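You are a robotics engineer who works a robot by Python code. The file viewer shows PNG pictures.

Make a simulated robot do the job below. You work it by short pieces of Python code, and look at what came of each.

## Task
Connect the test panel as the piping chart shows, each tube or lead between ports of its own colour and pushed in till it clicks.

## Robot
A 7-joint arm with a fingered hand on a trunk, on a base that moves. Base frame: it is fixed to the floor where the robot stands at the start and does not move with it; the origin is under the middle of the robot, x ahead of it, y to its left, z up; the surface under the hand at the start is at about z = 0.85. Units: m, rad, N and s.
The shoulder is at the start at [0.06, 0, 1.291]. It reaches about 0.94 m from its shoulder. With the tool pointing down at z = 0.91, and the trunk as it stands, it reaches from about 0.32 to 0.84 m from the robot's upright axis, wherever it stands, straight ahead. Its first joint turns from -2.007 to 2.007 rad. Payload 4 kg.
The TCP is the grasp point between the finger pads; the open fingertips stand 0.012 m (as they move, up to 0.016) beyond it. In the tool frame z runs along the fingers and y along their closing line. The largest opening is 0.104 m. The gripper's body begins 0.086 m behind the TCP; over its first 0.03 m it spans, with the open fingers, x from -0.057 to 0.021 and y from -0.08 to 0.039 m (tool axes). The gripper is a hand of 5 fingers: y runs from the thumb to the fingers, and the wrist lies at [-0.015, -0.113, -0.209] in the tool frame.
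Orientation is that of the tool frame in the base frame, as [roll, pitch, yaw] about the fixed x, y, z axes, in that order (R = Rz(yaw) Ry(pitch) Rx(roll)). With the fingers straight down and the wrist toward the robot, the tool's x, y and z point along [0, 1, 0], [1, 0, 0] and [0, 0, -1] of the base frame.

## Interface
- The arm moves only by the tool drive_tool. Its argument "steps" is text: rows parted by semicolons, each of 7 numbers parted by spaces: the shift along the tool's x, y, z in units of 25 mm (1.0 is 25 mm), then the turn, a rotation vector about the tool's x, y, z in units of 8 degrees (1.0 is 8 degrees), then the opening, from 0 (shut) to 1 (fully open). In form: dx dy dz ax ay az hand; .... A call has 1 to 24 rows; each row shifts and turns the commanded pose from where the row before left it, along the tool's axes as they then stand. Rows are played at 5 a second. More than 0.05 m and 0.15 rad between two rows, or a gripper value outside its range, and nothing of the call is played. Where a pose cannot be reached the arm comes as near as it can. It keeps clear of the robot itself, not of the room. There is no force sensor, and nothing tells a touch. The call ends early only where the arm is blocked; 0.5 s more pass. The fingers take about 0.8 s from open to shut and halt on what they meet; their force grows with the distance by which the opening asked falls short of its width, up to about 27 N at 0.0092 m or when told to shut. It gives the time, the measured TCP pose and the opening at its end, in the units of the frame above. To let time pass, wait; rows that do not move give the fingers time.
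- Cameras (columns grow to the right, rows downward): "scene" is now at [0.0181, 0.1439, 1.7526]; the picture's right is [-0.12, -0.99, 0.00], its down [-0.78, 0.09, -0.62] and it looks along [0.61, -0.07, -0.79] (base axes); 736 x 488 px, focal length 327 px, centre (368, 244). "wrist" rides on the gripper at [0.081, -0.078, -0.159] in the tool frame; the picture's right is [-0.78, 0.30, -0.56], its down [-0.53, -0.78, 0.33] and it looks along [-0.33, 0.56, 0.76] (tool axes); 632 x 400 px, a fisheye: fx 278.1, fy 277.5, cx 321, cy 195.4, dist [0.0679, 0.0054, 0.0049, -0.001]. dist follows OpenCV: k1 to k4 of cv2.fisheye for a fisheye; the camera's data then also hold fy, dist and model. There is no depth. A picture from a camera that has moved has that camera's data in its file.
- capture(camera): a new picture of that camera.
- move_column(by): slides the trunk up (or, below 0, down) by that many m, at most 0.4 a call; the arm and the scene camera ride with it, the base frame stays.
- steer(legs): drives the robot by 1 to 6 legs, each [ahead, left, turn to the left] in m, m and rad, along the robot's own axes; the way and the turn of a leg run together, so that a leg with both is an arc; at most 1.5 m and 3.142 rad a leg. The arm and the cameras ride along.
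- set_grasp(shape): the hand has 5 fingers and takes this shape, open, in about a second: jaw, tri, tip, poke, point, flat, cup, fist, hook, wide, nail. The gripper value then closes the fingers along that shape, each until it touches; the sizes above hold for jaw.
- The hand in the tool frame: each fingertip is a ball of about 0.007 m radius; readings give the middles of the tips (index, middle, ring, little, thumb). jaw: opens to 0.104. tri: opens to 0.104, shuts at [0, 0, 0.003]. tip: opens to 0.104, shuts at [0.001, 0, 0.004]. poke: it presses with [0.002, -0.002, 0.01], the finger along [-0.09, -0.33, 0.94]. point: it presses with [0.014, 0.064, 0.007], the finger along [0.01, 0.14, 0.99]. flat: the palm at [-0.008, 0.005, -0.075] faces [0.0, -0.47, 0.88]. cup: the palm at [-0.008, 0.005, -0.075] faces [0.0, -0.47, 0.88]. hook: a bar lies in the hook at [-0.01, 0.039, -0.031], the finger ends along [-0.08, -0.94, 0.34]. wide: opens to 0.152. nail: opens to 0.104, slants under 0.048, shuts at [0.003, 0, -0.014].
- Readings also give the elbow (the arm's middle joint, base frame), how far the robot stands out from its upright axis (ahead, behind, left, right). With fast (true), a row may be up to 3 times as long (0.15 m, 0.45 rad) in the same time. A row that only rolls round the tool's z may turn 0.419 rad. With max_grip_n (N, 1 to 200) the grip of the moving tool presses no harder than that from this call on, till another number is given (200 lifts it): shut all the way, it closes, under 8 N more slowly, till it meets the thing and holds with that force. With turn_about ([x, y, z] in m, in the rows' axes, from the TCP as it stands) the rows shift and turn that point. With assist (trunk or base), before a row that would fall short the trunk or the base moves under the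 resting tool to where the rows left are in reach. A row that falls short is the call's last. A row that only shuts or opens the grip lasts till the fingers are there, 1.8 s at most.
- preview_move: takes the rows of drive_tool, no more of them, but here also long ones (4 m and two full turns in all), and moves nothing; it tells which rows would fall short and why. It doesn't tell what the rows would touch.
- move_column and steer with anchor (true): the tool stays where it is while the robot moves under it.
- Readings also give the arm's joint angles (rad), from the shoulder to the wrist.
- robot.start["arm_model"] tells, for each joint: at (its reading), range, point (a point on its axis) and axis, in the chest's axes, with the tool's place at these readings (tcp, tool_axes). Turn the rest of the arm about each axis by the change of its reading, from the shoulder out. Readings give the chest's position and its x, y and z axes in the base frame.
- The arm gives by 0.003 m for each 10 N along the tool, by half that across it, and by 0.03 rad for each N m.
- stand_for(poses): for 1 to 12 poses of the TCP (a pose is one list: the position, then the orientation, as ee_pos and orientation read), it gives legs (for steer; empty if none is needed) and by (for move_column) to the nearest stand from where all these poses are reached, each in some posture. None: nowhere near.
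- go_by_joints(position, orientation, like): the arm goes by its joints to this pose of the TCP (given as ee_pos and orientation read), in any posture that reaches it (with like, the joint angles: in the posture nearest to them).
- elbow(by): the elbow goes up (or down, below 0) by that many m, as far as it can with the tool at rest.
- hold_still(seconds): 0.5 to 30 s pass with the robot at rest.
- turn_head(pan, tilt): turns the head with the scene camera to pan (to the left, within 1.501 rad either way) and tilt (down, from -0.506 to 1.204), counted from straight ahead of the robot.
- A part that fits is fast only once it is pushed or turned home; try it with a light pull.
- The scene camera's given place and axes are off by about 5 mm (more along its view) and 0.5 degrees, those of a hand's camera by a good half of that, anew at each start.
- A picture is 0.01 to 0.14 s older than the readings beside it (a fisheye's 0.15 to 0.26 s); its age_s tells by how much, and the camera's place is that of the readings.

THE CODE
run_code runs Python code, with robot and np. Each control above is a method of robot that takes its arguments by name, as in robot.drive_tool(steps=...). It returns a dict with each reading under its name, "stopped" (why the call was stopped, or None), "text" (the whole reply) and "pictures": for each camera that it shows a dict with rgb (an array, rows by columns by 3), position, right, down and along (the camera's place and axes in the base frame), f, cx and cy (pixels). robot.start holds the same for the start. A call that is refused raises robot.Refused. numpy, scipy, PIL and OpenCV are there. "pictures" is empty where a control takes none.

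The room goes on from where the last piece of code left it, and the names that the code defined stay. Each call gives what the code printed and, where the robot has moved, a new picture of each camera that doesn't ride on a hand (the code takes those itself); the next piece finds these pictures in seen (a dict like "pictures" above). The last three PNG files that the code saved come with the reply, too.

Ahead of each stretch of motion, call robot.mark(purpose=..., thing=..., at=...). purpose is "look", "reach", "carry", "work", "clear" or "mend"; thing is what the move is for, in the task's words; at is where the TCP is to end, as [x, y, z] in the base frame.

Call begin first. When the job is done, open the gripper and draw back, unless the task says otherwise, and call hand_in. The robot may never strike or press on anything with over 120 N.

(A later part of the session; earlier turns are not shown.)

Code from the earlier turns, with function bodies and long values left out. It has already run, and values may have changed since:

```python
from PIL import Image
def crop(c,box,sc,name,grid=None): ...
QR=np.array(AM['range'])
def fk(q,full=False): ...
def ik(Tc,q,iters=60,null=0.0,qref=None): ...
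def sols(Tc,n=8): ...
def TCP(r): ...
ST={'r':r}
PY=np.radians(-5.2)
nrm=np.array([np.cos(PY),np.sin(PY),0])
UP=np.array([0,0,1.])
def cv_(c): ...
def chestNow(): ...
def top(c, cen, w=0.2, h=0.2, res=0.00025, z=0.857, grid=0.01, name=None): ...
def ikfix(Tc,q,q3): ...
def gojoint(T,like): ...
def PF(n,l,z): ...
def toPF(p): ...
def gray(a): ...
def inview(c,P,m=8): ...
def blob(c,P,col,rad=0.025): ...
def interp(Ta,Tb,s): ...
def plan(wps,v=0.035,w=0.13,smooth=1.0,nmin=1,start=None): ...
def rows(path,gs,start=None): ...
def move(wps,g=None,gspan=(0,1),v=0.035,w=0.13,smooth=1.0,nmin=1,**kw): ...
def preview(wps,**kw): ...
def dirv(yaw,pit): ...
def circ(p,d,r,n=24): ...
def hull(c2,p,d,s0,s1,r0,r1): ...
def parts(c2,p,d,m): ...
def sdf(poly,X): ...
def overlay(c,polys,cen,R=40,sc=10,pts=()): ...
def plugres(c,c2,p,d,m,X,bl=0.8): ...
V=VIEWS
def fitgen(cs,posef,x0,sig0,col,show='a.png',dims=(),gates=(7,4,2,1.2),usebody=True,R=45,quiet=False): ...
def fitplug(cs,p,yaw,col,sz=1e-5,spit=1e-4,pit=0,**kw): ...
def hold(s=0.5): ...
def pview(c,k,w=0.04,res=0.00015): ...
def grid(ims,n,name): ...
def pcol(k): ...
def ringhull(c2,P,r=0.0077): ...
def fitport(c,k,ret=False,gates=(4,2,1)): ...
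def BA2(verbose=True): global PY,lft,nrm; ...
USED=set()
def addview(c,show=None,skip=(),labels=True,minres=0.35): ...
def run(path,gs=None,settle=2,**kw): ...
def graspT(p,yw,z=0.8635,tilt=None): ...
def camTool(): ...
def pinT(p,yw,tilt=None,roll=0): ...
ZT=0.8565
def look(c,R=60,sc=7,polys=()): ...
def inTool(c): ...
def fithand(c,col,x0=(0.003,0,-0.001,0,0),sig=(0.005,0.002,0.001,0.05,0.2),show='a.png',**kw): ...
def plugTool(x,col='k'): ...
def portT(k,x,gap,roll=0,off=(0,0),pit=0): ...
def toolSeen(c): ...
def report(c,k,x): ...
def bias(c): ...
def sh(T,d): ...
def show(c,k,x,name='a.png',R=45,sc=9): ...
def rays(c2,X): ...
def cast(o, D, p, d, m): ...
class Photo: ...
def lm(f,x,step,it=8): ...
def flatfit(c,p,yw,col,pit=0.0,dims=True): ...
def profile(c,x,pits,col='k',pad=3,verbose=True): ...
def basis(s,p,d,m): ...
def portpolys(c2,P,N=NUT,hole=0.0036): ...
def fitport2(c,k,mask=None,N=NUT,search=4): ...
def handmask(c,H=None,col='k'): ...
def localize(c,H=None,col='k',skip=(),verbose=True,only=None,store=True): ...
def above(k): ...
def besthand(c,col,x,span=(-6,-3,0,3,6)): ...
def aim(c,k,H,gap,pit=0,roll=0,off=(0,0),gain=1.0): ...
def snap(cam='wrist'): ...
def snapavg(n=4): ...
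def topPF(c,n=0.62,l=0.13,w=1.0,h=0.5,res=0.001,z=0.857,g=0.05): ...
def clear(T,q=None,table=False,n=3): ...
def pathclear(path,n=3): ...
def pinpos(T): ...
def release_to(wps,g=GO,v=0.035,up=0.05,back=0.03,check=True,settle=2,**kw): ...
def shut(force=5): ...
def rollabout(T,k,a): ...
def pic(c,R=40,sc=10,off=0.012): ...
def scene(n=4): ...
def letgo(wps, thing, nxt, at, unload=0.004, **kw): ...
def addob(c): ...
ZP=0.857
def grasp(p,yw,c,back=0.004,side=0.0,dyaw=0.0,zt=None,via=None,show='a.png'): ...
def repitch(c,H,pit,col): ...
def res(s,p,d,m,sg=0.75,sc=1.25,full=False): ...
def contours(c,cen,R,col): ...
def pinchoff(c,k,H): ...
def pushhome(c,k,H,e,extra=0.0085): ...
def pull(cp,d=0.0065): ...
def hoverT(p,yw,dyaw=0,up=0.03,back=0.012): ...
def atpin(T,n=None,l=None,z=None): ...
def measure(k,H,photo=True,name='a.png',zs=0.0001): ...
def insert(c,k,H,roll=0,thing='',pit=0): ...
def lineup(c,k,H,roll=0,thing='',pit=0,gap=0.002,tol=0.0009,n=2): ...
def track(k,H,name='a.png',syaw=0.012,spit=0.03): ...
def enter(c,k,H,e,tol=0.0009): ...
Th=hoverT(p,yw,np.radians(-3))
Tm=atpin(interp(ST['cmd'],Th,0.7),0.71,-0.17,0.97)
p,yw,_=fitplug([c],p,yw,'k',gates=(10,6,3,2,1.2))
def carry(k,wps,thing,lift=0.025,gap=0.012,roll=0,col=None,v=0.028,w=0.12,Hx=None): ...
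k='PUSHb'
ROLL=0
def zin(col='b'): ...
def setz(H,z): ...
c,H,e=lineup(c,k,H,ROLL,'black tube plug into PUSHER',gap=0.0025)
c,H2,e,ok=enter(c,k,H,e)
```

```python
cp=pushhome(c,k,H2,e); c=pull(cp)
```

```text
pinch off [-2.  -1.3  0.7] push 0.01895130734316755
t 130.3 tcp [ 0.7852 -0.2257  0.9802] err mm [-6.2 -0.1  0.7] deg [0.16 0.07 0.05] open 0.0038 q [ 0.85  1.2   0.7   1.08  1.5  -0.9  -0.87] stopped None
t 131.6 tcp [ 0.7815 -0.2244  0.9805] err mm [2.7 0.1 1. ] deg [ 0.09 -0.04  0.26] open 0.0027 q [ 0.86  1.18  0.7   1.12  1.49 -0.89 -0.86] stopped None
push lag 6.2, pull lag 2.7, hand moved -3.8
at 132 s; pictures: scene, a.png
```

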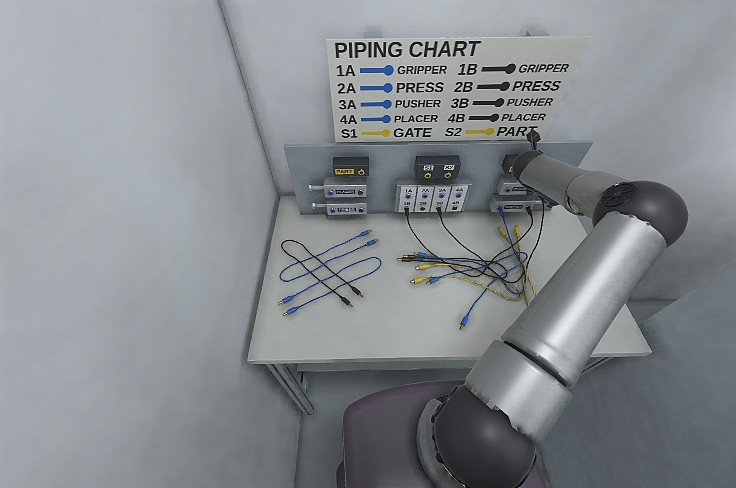

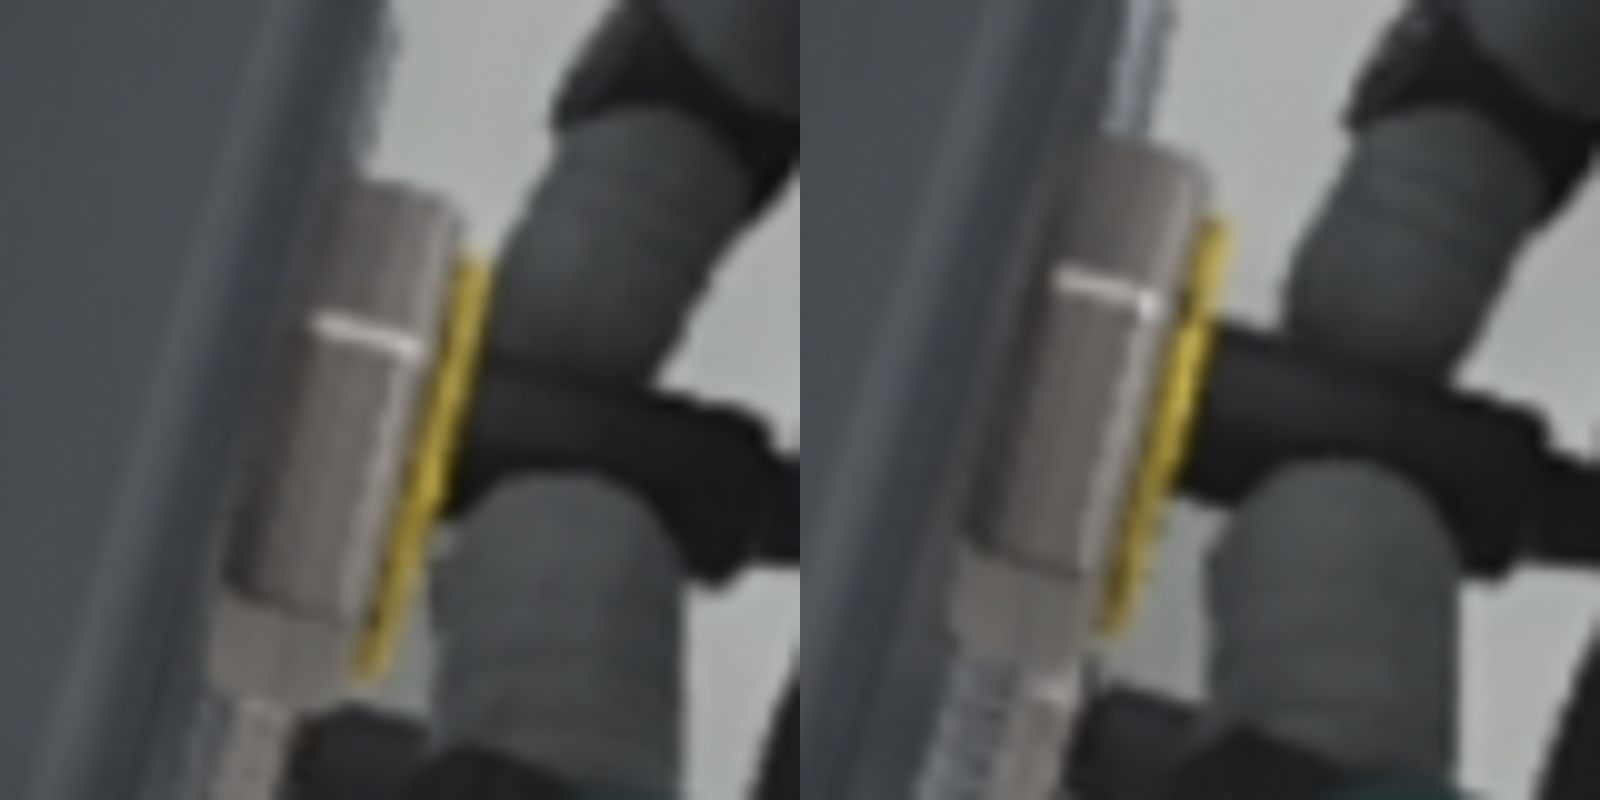

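```python
USED.add('PUSHb')
import inspect
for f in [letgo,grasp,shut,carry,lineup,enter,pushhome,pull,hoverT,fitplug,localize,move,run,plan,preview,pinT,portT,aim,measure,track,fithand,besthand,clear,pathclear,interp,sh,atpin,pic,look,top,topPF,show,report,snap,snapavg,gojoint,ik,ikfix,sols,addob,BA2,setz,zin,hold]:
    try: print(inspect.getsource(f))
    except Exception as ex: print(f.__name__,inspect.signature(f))
sc_=scene();topPF(sc_,n=0.63,l=0.14,w=1.02,h=0.54,res=0.00065).save('b.png')
```

```text
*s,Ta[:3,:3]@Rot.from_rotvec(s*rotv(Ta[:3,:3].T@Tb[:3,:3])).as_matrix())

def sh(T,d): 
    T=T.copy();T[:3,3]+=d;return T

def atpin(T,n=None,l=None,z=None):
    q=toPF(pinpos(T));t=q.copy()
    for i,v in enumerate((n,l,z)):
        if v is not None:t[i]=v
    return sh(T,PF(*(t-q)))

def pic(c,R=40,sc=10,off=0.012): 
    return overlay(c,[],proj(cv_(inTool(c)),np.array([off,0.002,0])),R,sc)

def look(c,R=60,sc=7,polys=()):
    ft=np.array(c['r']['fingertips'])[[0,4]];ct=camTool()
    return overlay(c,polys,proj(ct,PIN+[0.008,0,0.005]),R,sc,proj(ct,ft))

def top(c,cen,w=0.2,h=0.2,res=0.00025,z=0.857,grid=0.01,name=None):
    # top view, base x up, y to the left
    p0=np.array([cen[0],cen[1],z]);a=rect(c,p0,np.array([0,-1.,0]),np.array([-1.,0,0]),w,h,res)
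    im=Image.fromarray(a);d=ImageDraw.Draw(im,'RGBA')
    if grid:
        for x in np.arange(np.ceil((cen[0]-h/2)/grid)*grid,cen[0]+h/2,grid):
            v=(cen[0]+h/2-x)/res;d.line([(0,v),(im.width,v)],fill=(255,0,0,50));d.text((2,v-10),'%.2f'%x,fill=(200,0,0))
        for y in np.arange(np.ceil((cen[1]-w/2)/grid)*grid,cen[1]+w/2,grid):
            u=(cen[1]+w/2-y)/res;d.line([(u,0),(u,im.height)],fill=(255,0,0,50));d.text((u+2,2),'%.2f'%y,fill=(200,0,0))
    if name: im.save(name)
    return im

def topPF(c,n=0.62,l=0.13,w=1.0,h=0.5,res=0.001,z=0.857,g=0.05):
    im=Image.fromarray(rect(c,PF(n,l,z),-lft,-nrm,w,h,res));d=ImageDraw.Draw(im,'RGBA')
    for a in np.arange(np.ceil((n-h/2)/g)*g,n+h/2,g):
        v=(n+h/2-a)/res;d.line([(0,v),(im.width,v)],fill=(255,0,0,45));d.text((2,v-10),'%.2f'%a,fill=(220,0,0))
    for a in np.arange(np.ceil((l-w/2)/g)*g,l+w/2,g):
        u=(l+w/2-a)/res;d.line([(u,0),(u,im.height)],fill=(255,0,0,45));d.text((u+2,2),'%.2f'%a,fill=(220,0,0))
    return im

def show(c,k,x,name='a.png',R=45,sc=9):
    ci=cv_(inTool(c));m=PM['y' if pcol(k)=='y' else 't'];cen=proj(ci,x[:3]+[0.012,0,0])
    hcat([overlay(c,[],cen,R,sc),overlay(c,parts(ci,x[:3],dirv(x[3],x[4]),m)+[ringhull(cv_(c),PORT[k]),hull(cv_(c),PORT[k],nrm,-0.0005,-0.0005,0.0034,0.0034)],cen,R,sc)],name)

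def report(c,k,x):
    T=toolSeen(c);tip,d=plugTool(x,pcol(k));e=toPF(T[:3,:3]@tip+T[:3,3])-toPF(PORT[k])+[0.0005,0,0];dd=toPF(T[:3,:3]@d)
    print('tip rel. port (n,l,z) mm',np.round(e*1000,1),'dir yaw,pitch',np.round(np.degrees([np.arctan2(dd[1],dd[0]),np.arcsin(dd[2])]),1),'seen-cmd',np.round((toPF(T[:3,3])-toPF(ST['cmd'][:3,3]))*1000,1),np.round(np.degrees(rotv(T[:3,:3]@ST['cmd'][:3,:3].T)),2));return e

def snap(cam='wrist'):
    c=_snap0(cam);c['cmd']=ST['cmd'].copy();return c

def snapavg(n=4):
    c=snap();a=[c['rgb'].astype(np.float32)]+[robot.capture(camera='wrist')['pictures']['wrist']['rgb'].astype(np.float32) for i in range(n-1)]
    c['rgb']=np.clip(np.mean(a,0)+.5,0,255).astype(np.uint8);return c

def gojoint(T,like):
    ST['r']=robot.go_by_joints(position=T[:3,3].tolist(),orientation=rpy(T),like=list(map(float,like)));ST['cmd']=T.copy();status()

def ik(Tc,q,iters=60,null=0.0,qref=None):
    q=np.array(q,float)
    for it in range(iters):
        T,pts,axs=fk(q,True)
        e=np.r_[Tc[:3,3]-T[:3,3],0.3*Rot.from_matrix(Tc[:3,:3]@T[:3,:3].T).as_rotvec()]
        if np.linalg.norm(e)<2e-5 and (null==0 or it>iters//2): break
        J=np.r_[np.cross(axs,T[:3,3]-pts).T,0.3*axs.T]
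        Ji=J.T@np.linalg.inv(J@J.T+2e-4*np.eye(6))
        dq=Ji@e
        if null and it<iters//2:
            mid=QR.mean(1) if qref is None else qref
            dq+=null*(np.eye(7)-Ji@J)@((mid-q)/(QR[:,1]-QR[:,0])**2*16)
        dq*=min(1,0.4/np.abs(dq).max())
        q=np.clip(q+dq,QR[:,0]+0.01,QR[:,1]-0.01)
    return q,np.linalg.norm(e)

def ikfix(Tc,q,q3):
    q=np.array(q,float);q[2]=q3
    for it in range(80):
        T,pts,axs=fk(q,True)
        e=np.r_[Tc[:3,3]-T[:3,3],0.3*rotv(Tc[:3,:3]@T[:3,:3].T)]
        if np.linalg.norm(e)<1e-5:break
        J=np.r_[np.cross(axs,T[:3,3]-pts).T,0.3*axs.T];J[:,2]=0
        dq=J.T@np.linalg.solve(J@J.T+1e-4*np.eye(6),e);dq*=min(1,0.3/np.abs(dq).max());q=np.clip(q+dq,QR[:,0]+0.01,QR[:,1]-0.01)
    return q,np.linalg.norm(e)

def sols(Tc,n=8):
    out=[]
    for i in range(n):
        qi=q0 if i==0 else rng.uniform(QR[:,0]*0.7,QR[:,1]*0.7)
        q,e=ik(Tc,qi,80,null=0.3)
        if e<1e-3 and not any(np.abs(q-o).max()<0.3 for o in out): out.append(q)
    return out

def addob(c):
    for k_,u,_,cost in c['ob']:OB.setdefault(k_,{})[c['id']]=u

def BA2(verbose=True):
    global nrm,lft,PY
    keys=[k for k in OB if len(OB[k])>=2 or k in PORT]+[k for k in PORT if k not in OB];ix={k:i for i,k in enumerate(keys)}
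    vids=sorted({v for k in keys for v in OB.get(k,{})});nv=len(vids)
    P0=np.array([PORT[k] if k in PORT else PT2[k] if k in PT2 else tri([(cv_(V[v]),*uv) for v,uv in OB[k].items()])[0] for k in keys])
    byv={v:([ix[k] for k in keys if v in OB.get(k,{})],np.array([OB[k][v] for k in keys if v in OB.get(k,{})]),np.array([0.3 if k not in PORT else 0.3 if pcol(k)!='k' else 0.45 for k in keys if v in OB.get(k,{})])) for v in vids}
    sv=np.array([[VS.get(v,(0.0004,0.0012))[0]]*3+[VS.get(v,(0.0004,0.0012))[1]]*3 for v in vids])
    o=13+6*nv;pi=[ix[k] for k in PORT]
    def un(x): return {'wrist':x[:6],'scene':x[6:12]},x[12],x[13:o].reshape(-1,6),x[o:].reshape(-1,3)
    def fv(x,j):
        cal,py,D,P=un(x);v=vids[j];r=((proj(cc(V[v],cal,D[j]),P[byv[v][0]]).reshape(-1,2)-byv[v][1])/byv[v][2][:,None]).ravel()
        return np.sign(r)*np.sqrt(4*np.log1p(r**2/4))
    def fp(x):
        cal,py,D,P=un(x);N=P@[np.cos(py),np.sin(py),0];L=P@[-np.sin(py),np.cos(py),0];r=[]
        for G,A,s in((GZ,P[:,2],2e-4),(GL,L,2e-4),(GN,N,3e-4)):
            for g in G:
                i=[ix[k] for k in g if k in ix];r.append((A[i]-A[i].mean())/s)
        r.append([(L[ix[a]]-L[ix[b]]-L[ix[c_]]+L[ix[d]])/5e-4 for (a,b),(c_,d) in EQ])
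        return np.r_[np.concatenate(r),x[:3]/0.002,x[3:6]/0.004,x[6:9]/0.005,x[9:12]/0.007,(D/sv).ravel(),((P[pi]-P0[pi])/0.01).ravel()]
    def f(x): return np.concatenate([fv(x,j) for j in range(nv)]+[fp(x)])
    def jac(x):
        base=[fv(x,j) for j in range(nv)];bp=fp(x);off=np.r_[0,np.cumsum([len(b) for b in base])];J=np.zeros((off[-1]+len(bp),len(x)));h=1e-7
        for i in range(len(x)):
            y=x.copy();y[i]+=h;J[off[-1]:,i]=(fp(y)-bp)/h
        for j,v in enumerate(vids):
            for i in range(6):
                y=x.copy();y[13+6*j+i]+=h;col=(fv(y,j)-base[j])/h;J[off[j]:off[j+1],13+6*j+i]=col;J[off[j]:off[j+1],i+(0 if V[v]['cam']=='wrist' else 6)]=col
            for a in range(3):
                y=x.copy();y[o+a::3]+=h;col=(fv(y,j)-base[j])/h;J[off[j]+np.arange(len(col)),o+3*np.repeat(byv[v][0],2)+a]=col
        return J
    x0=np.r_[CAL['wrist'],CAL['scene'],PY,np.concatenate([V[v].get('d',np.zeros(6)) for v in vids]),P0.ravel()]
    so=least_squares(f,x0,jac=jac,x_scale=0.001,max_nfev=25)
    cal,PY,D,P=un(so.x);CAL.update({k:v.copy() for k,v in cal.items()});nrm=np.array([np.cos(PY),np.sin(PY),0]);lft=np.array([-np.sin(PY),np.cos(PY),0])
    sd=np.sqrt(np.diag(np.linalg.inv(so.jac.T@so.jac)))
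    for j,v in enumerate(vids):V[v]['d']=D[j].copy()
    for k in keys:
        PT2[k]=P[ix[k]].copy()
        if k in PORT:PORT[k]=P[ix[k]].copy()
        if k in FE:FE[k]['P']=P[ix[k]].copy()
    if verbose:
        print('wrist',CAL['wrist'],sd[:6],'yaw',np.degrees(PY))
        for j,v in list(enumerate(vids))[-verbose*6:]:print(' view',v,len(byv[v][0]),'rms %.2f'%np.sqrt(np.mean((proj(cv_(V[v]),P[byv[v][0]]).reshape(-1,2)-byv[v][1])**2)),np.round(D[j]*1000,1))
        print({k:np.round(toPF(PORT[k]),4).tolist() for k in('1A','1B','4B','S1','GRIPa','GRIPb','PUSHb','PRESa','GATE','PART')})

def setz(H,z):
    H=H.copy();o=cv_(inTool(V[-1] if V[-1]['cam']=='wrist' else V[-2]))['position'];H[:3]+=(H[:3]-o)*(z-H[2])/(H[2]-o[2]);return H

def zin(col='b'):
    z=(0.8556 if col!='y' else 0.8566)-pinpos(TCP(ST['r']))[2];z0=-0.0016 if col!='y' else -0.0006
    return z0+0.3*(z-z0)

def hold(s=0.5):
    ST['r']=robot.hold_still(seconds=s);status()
at 132 s; pictures: b.png
```

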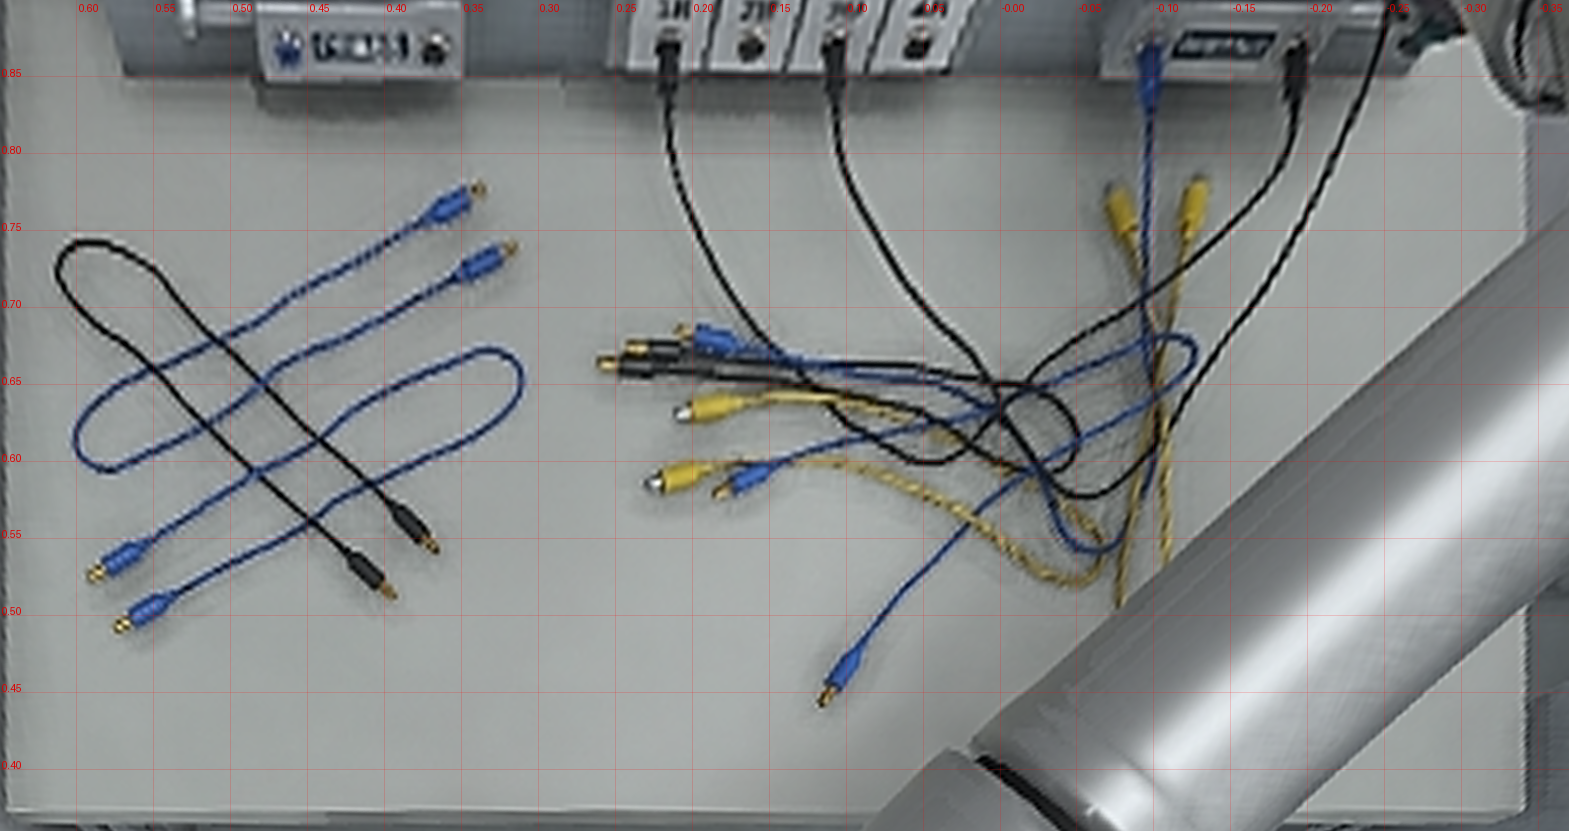

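```python
Ht=np.array([0.004,0.0017,-0.0018,np.radians(5),np.radians(4)])
rem=['2B','4B','1A','2A','3A','4A','PRESa','PRESb','PLACa','PLACb','PUSHa','S1','S2','GATE','PART']
U0=set(USED)
for k_ in rem:
    USED.clear();USED.update(U0|set(rem));USED.discard(k_)
    for ro in (0,15,30):
        print(k_,ro,[x for x in clear(portT(k_,Ht,-0.016,roll=np.radians(ro)),n=5) if x[0]<15])
USED.clear();USED.update(U0)
print(QR, ST['r'].keys())
```

```text
2B 0 [(-6, 'plug3A', 'iMCP'), (-5, 'plug1A', 'tMCP'), (-3, 'plug2A', 'p1'), (3, 'plug1B', 'tIP'), (7, 'plug3B', 'iDIP')]
2B 15 [(-6, 'plug3B', 'iPIP'), (-5, 'plug3A', 'iMCP'), (-3, 'plug1A', 'tMCP'), (-3, 'plug2A', 'tB'), (-1, 'S', 'cam')]
2B 30 [(-9, 'plug3A', 'p1'), (-8, 'plug3B', 'iPIP'), (-4, 'plug2A', 'tB'), (2, 'S', 'cam'), (3, 'plugS1', 'w1')]
4B 0 [(-16, 'S', 'cam'), (-5, 'plug3A', 'tMCP'), (-3, 'plug4A', 'p1'), (3, 'plug3B', 'tIP'), (8, 'valve', 'tIP')]
4B 15 [(-3, 'plug4A', 'tB'), (-2, 'plug3A', 'tMCP'), (-1, 'S', 'cam'), (4, 'plugS2', 'w1'), (8, 'valve', 'tIP')]
4B 30 [(-4, 'plug4A', 'tB'), (8, 'valve', 'tIP'), (12, 'plug3A', 'tMCP')]
1A 0 [(6, 'plug2A', 'iDIP'), (8, 'plugS1', 'p1'), (9, 'valve', 'tIP')]
1A 15 [(-6, 'plug2A', 'iPIP'), (0, 'plugS1', 'p1'), (8, 'valve', 'tIP')]
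1A 30 [(-8, 'plug2A', 'iPIP'), (4, 'plugS1', 'p3'), (8, 'valve', 'tIP')]
2A 0 [(-1, 'plugS1', 'p1'), (3, 'plug1A', 'tIP'), (7, 'plug3A', 'iDIP'), (8, 'valve', 'tIP'), (11, 'plugS2', 'iMCP')]
2A 15 [(-13, 'plugS1', 'tB'), (-6, 'plug3A', 'iPIP'), (3, 'plugS2', 'p1'), (8, 'valve', 'tIP'), (10, 'plug1A', 'tIP')]
2A 30 [(-13, 'plugS1', 'tB'), (-9, 'plug3A', 'iPIP'), (7, 'plugS2', 'p1'), (8, 'valve', 'tIP')]
3A 0 [(-4, 'plugS2', 'p1'), (-1, 'plugS1', 'tB'), (3, 'plug2A', 'tIP'), (7, 'plug4A', 'iDIP'), (8, 'valve', 'tIP')]
3A 15 [(-8, 'plugS2', 'tB'), (-7, 'plug4A', 'iPIP'), (8, 'valve', 'tIP'), (11, 'plug2A', 'tIP')]
3A 30 [(-15, 'plugS2', 'tB'), (-8, 'plug4A', 'iPIP'), (8, 'valve', 'tIP')]
4A 0 [(-5, 'plugS2', 'tB'), (3, 'plug3A', 'tIP'), (8, 'valve', 'tIP')]
4A 15 [(8, 'valve', 'tIP'), (11, 'plug3A', 'tIP'), (11, 'plugS2', 'tB')]
4A 30 [(8, 'valve', 'tIP')]
PRESa 0 [(-4, 'plugPLACa', 'p1'), (13, 'PRES', 'tIP'), (13, 'wall', 'w3')]
PRESa 15 [(-11, 'plugPLACa', 'tB'), (11, 'PRES', 'tIP')]
PRESa 30 [(-15, 'plugPLACa', 'tB'), (3, 'PART', 'cam'), (9, 'PRES', 'tIP')]
PRESb 0 [(-10, 'PART', 'cam'), (-4, 'plugPLACb', 'p1'), (8, 'PRES', 'tIP'), (13, 'plugPLACa', 'w1')]
PRESb 15 [(-11, 'plugPLACb', 'tB'), (0, 'PART', 'cam'), (8, 'PRES', 'tIP')]
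PRESb 30 [(-15, 'plugPLACb', 'tB'), (3, 'PART', 'cam'), (7, 'plugPART', 'w1'), (9, 'PRES', 'tIP')]
PLACa 0 [(13, 'PLAC', 'tIP'), (13, 'wall', 'w3')]
PLACa 15 [(11, 'PLAC', 'tIP')]
PLACa 30 [(9, 'PLAC', 'tIP')]
PLACb 0 [(-7, 'plugPART', 'p1'), (8, 'PLAC', 'tIP')]
PLACb 15 [(-7, 'plugPART', 'tB'), (8, 'PLAC', 'tIP')]
PLACb 30 [(-15, 'plugPART', 'tB'), (9, 'PLAC', 'tIP')]
PUSHa 0 [(6, 'plugGATE', 'iMCP'), (13, 'PUSH', 'iDIP')]
PUSHa 15 [(0, 'plugGATE', 'p1'), (12, 'PUSH', 'tIP')]
PUSHa 30 [(3, 'plugGATE', 'p1'), (10, 'PUSH', 'tIP')]
S1 0 [(5, 'S', 'tIP'), (7, 'plugS2', 'iPIP')]
S1 15 [(-6, 'plugS2', 'iPIP'), (5, 'S', 'tIP')]
S1 30 [(-8, 'plugS2', 'iPIP'), (5, 'S', 'tIP')]
S2 0 [(5, 'S', 'tIP'), (8, 'plugS1', 'tIP')]
S2 15 [(5, 'S', 'tIP')]
S2 30 [(5, 'S', 'tIP')]
GATE 0 [(5, 'GATE', 'tIP')]
GATE 15 [(5, 'GATE', 'tIP')]
GATE 30 [(5, 'GATE', 'tIP')]
PART 0 [(5, 'PART', 'tIP')]
PART 15 [(5, 'PART', 'tIP')]
PART 30 [(5, 'PART', 'tIP')]
[[-1.9548  1.9548]
 [-0.3142  2.7053]
 [-2.5656  2.5656]
 [ 0.0349  2.6529]
 [-2.8623  2.8623]
 [-2.0071  2.0071]
 [-3.002   3.002 ]] dict_keys(['stopped', 'text', 't', 'ee_pos', 'orientation', 'opening', 'shape', 'fingertips', 'joint angles', 'elbow', "joints allow a turn about the tool's z of", 'trunk travel left (down, up)', 'robot x, y, heading', 'stands out', 'chest position', 'chest axes', 'head pan, tilt', 'pictures'])
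at 132 s; pictures: none, as the robot has not moved
```

```python
q=np.array(ST['r']['joint angles']);C=chestNow();print(q,C[:3,3])
p=PF(0.558,0.383,ZP);yw=PY+np.radians(-137)
Tg=pinT(p,yw);Th=hoverT(p,yw)
for dz in (0,0.1):
  C2=C.copy();C2[2,3]+=dz
  for q3 in (0,0.35,0.7,1.0,1.3,1.6):
    qq=q.copy()
    for s in np.linspace(0,1,15):
        T=interp(ST['cmd'],Th,s);qq,e_=ikfix(np.linalg.inv(C2)@T,qq,0.7+(q3-0.7)*s)
    _,pts,_=fk(qq,True)
    print(dz,q3,np.round(qq,2),round(e_,4),'elbow',np.round(toPF((C2@np.r_[pts[3],1])[:3]),3),'wrist',np.round(toPF((C2@np.r_[pts[5],1])[:3]),3),clear(Th,qq) if dz==0 else '')
Tb=sh(ST['cmd'],-0.04*nrm+0.05*UP)
print(preview([Tb,atpin(interp(Tb,Th,0.5),0.62,0.1,1.0),Th]))
```

```text
[ 0.862  1.178  0.696  1.117  1.492 -0.89  -0.855] [0.1228 0.1981 1.1915]
0 0 [-0.23  1.28  0.    0.9   2.85 -1.67  1.21] 0.2599 elbow [0.482 0.319 1.292] wrist [0.754 0.409 1.09 ] [(33, 'PART', 'w3'), (40, 'PLAC', 'w3'), (87, 'PRES', 'w3')]
0 0.35 [-0.04  1.32  0.35  0.99  2.85 -1.55  1.32] 0.1374 elbow [0.5   0.258 1.278] wrist [0.738 0.391 1.059] [(33, 'PART', 'w3'), (40, 'PLAC', 'w3'), (87, 'PRES', 'w3')]
0 0.7 [ 0.13  1.41  0.7   1.03  2.85 -1.53  1.49] 0.0099 elbow [0.509 0.201 1.246] wrist [0.729 0.388 1.047] [(33, 'PART', 'w3'), (40, 'PLAC', 'w3'), (87, 'PRES', 'w3')]
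0 1.0 [ 0.23  1.54  1.    1.03  2.59 -1.59  1.64] 0.0 elbow [0.51  0.164 1.203] wrist [0.729 0.388 1.047] [(33, 'PART', 'w3'), (40, 'PLAC', 'w3'), (87, 'PRES', 'w3')]
0 1.3 [ 0.3   1.69  1.3   1.03  2.29 -1.7   1.77] 0.0 elbow [0.503 0.14  1.149] wrist [0.729 0.388 1.047] [(33, 'PART', 'w3'), (40, 'PLAC', 'w3'), (87, 'PRES', 'w3')]
0 1.6 [ 0.32  1.86  1.6   1.03  2.01 -1.85  1.87] 0.0 elbow [0.49  0.136 1.09 ] wrist [0.729 0.388 1.047] [(33, 'PART', 'w3'), (40, 'PLAC', 'w3'), (87, 'PRES', 'w3')]
0.1 0 [-0.23  1.53  0.    0.71  2.85 -1.62  1.19] 0.2596 elbow [0.496 0.323 1.306] wrist [0.756 0.41  1.088] 
0.1 0.35 [-0.06  1.57  0.35  0.81  2.85 -1.5   1.28] 0.118 elbow [0.51  0.267 1.292] wrist [0.736 0.39  1.055] 
0.1 0.7 [ 0.08  1.65  0.7   0.83  2.79 -1.5   1.43] 0.0 elbow [0.513 0.218 1.263] wrist [0.729 0.388 1.047] 
0.1 1.0 [ 0.17  1.75  1.    0.83  2.47 -1.56  1.55] 0.0 elbow [0.507 0.186 1.228] wrist [0.729 0.388 1.047] 
0.1 1.3 [ 0.23  1.88  1.3   0.83  2.16 -1.66  1.64] 0.0 elbow [0.494 0.168 1.185] wrist [0.729 0.388 1.047] 
0.1 1.6 [ 0.25  2.01  1.6   0.83  1.86 -1.79  1.7 ] 0.0 elbow [0.476 0.165 1.141] wrist [0.729 0.388 1.047] 
every row is in reach
fingertips at the last pose, as now bent (base frame): [[0.595, 0.347, 0.886], [0.628, 0.359, 0.919], [0.643, 0.369, 0.917], [0.654, 0.376, 0.915], [0.61, 0.333, 0.887]]
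at 132 s; pictures: scene
```

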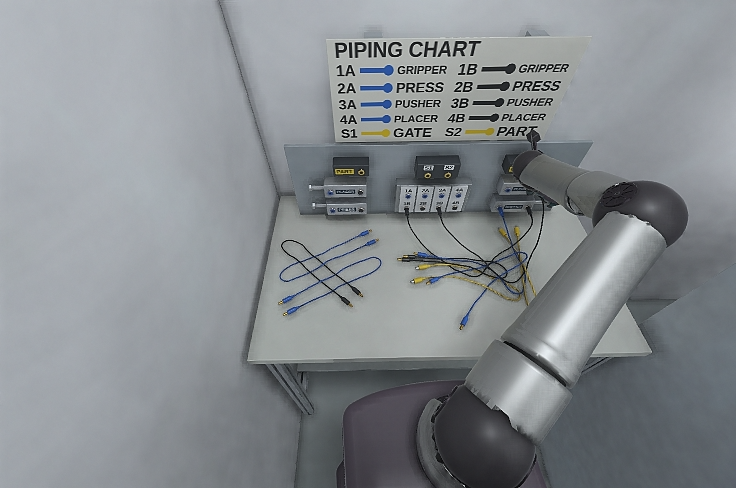

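```python
p=PF(0.662,0.238,ZP);yw=PY+np.radians(87)
Th=hoverT(p,yw,np.radians(-3),up=0.035,back=0.006)
Tb=sh(ST['cmd'],-0.04*nrm+0.05*UP)
W=[atpin(interp(Tb,Th,0.45),0.69,0.02,1.03),atpin(interp(Tb,Th,0.9),0.665,0.19,0.95),Th]
print(preview([Tb]+W))
letgo(W,'black tube 3B-PUSHER','black tube for 2B-PRESS',pinT(p,yw)[:3,3],up=0.05,back=0.04)
c=snapavg();localize(c)
Image.fromarray(c['rgb']).resize((1264,800),Image.LANCZOS).save('a.png')
topPF(c,n=0.655,l=0.21,w=0.16,h=0.1,res=0.00012,g=0.01).save('b.png')
```

```text
every row is in reach
fingertips at the last pose, as now bent (base frame): [[0.688, 0.169, 0.891], [0.671, 0.139, 0.924], [0.666, 0.121, 0.922], [0.663, 0.109, 0.92], [0.668, 0.17, 0.892]]
clear [(20, 'PUSH', 'tIP', 0), (21, 'plugPUSHb', 'iDIP', 0), (28, 'GATE', 'tMCP', 0)] 16
t 132.9 tcp [ 0.7827 -0.2248  0.9798] err mm [-0.1  0.   0.3] deg [0.18 0.18 0.05] open 0.0214 q [ 0.86  1.18  0.7   1.1   1.5  -0.9  -0.86] stopped None
t 136.8 tcp [0.6807 0.1754 0.878 ] err mm [ 0.2  1.6 -0.4] deg [-0.23  0.18 -0.13] open 0.0229 q [ 1.06  1.31  0.9   1.9   0.42 -0.26 -0.92] stopped None
loc [-0.3 -1.  -0.4  2.   1.2  1.1] {'1A': [0.3, -0.3], '2A': [-0.0, -0.2], '3A': [-0.2, 0.3]}
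at 137 s; pictures: scene, a.png, b.png
```

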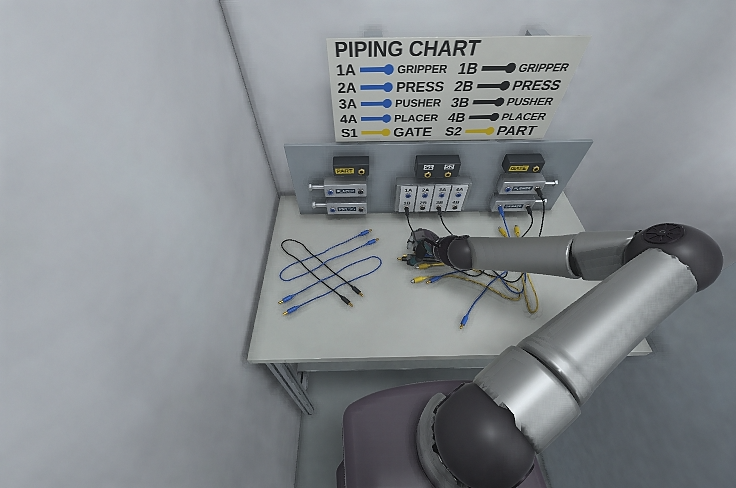

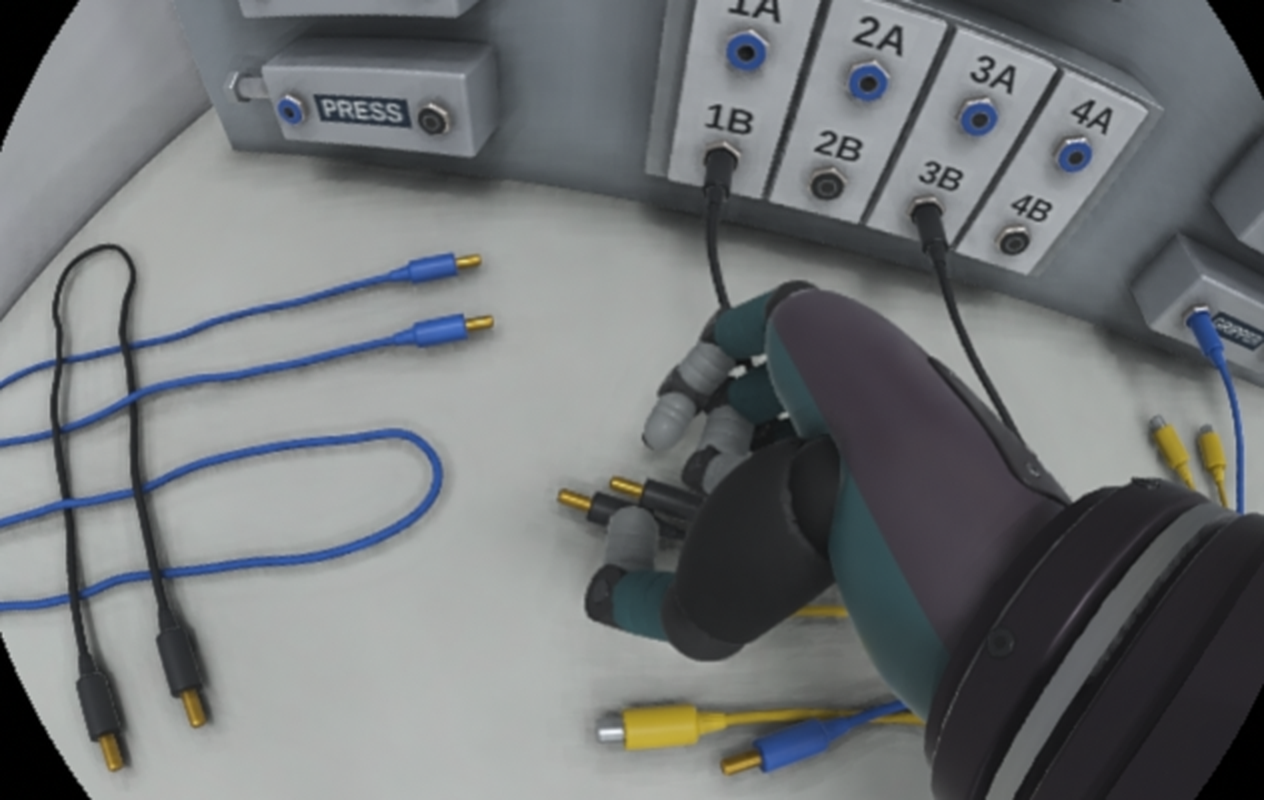

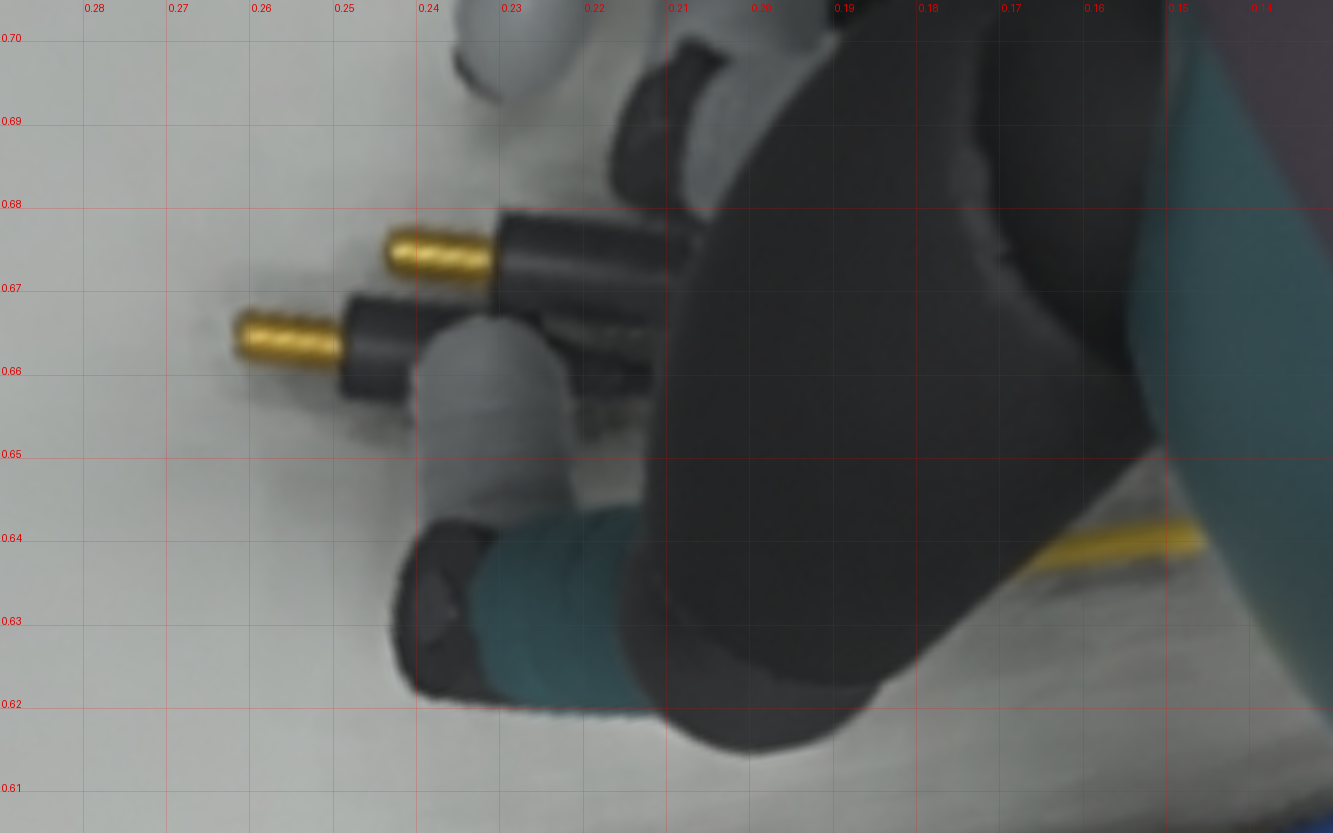

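```python
T=TCP(ST['r']);fi=np.linalg.inv(T)@np.r_[ST['r']['fingertips'][0],1];ft=np.linalg.inv(T)@np.r_[ST['r']['fingertips'][4],1]
b=(toolSeen(c)[:3,3]-c['cmd'][:3,3]);print('b',toPF(b)*1000);b=np.clip(b*0.6,-0.003,0.003);b[2]=0
def byindex(n,l,z,deg):
    T=pinT(PF(n,l,z),PY+np.radians(deg));d=PF(n,l,0)-(T@fi)[:3];d[2]=0
    return sh(T,d-b)
W=[byindex(0.679,0.2545,ZT+0.015,84),byindex(0.679,0.2545,ZT+0.001,84),byindex(0.6665,0.253,ZT+0.001,89),byindex(0.6635,0.237,ZT+0.0005,96)]
for w_ in W:print(np.round(toPF(pinpos(w_)),4),np.round(toPF((w_@ft)[:3]),4),clear(w_))
robot.mark(purpose='reach',thing='black tube for 2B-PRESS',at=W[-1][:3,3].tolist())
path=plan(W[:2],v=0.011,smooth=0.5)+[W[1]]+plan(W[2:],v=0.007,smooth=0.6,start=W[1]);print(len(path))
run(path);c1=snapavg(3);localize(c1)
look(c1,80,7).save('a.png');topPF(c1,n=0.655,l=0.23,w=0.12,h=0.1,res=0.00012,g=0.01).save('b.png')
print(toPF(pinpos(TCP(ST['r']))))
```

```text
b [0.939  0.5144 0.3657]
[1.3357 0.4623 0.8715] [ 0.6807  0.2157 -0.0373] [(152, 'wall', 'cam'), (160, 'board', 'w3'), (161, 'PART', 'w3')]
[1.3357 0.4623 0.8575] [ 0.6807  0.2157 -0.0513] [(152, 'wall', 'cam'), (160, 'PLAC', 'w3'), (160, 'board', 'w3')]
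[1.3025 0.5173 0.8575] [ 0.6716  0.2146 -0.0513] [(104, 'wall', 'cam'), (136, 'PLAC', 'w3'), (136, 'board', 'w3')]
[1.2626 0.5769 0.857 ] [ 0.6732  0.1996 -0.0518] [(55, 'wall', 'iDIP'), (110, 'PLAC', 'w3'), (110, 'board', 'w3')]
90
STOPPED t: 140.5
ee_pos: [0.7602, 0.2024, 0.8769]
orientation: [3.069, -0.554, 1.345]
opening: 0.0299
shape: nail
fingertips: [[0.0014, 0.0219, -0.0145], [-0.0102, -0.0006, -0.0441], [-0.025, -0.0065, -0.0549], [-0.036, -0.009, -0.062], [0.001, -0.0227, -0.0152]]
joint angles: [0.899, 1.426, 0.965, 1.693, 0.463, -0.332, -0.937]
elbow: [0.399, -0.0725, 1.2436]
joints allow a turn about the tool's z of: [6.109, -3.142]
trunk travel left (down, up): [-0.772, 0.218]
robot x, y, heading: [0.1204, 0.1991, 0.001]
stands out: [0.698, 0.276, 0.276, 0.355]
chest position: [0.1171, 0.1997, 1.1915]
chest axes: [[1.0, 0.0011, 0.0007], [-0.0011, 1.0, 0.0001], [-0.0007, -0.0001, 1.0]]
head pan, tilt: [-0.117, 0.904]
stopped in row 12: the arm was blocked; the commanded pose is now the measured one
t 140.5 tcp [0.7602 0.2024 0.8769] err mm [-167.5  -33.4    5.7] deg [ 0.96 -3.85 -4.  ] open 0.0299 q [ 0.9   1.43  0.96  1.69  0.46 -0.33 -0.94] stopped stopped in row 12: the arm was blocked; the commanded pose is now the measured one
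loc [ 0.3 -1.5  1.9  3.9 -0.1  6.4] {'1A': [-0.1, -0.1], '2A': [-0.3, -0.2], '3A': [-0.2, 0.3], '4A': [0.2, 0.2], 'PLACa': [0.3, -0.1], 'PLACb': [-0.0, -0.2], 'PRESb': [0.2, -0.2]}
[0.7371 0.2634 0.8898]
at 140 s; pictures: scene, a.png, b.png
```

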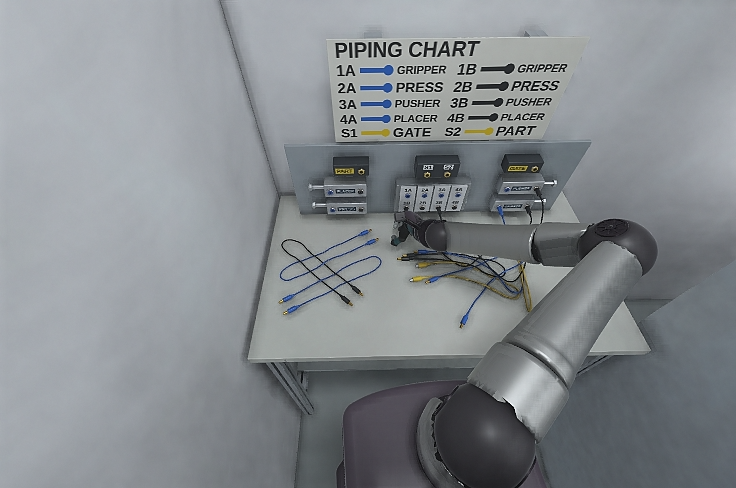

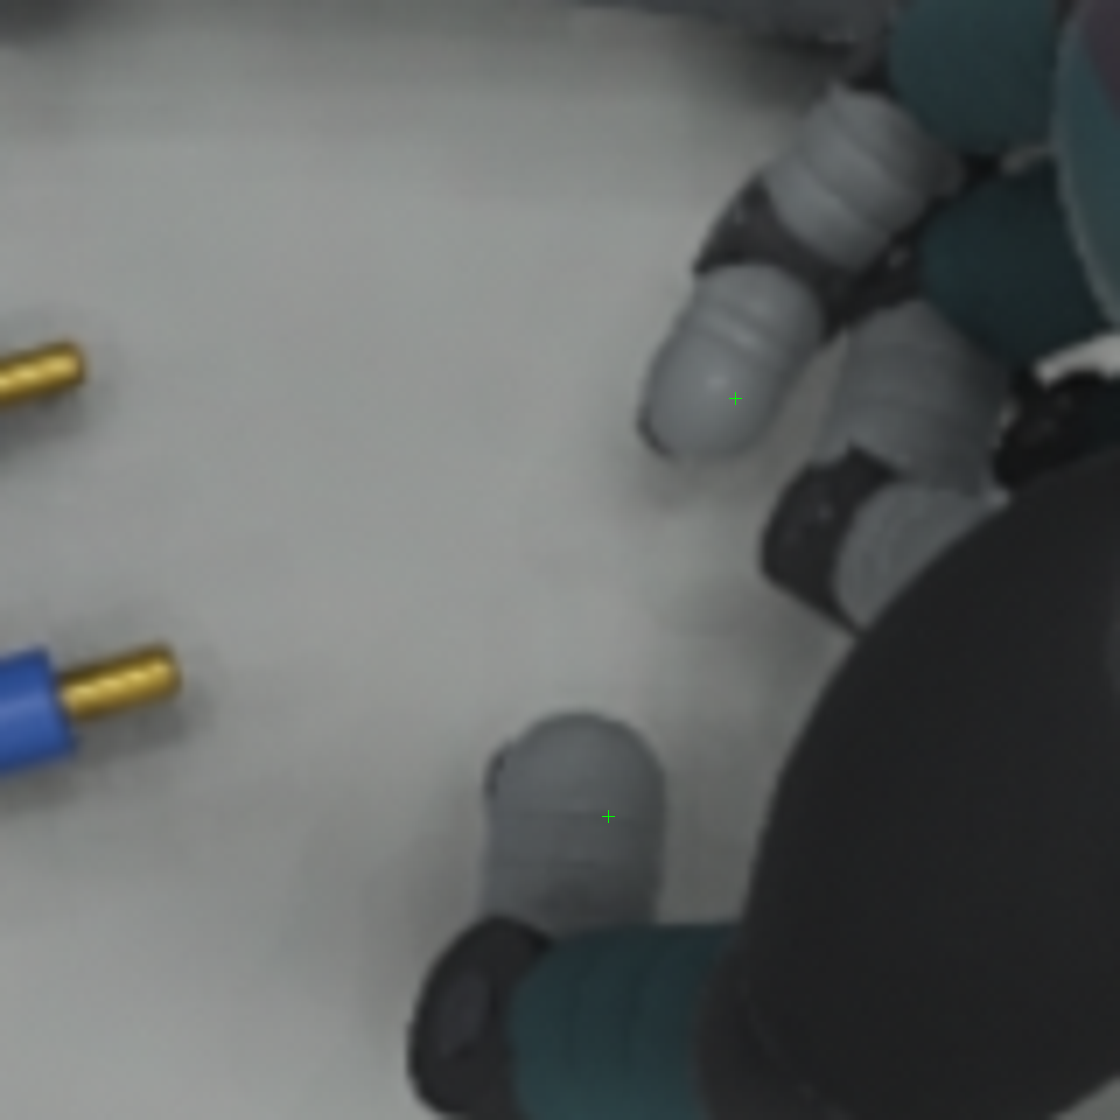

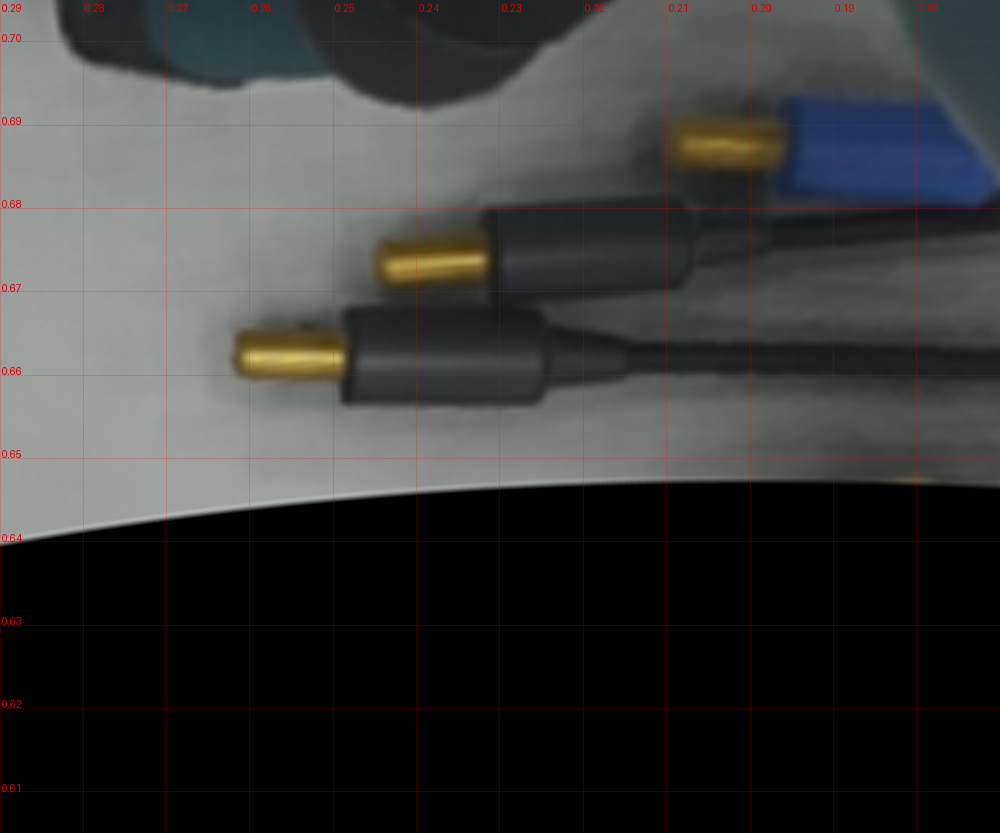

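```python
print(clear(TCP(ST['r']),n=6),ST['g'],toPF(pinpos(ST['cmd'])))
for s in (0.01,0.02,0.03,0.04,0.06):print(s,clear(sh(TCP(ST['r']),s*nrm),n=3))
Image.fromarray(c1['rgb']).resize((1264,800),Image.LANCZOS).save('a.png')
sc_=scene();Image.fromarray(sc_['rgb']).crop((360,170,520,290)).resize((1280,960),Image.LANCZOS).save('b.png')
```

```text
[(4, 'plug1B', 'iPIP'), (22, 'valve', 'iPIP'), (30, 'vbase', 'iPIP'), (52, 'plug3B', 'p2'), (81, 'board', 'iPIP'), (90, 'S', 'p1')] 0.23 [0.9022 0.3117 0.8844]
0.01 [(4, 'plug1B', 'iPIP'), (12, 'valve', 'iPIP'), (20, 'vbase', 'iPIP')]
0.02 [(2, 'valve', 'iPIP'), (4, 'plug1B', 'iPIP'), (10, 'vbase', 'iPIP')]
0.03 [(-8, 'valve', 'iPIP'), (0, 'vbase', 'iPIP'), (4, 'plug1B', 'iPIP')]
0.04 [(-17, 'valve', 'iPIP'), (-10, 'vbase', 'iPIP'), (5, 'plug1B', 'iMCP')]
0.06 [(-28, 'valve', 'iMCP'), (-27, 'vbase', 'iPIP'), (8, 'plug1B', 'p1')]
at 140 s; pictures: a.png, b.png
```

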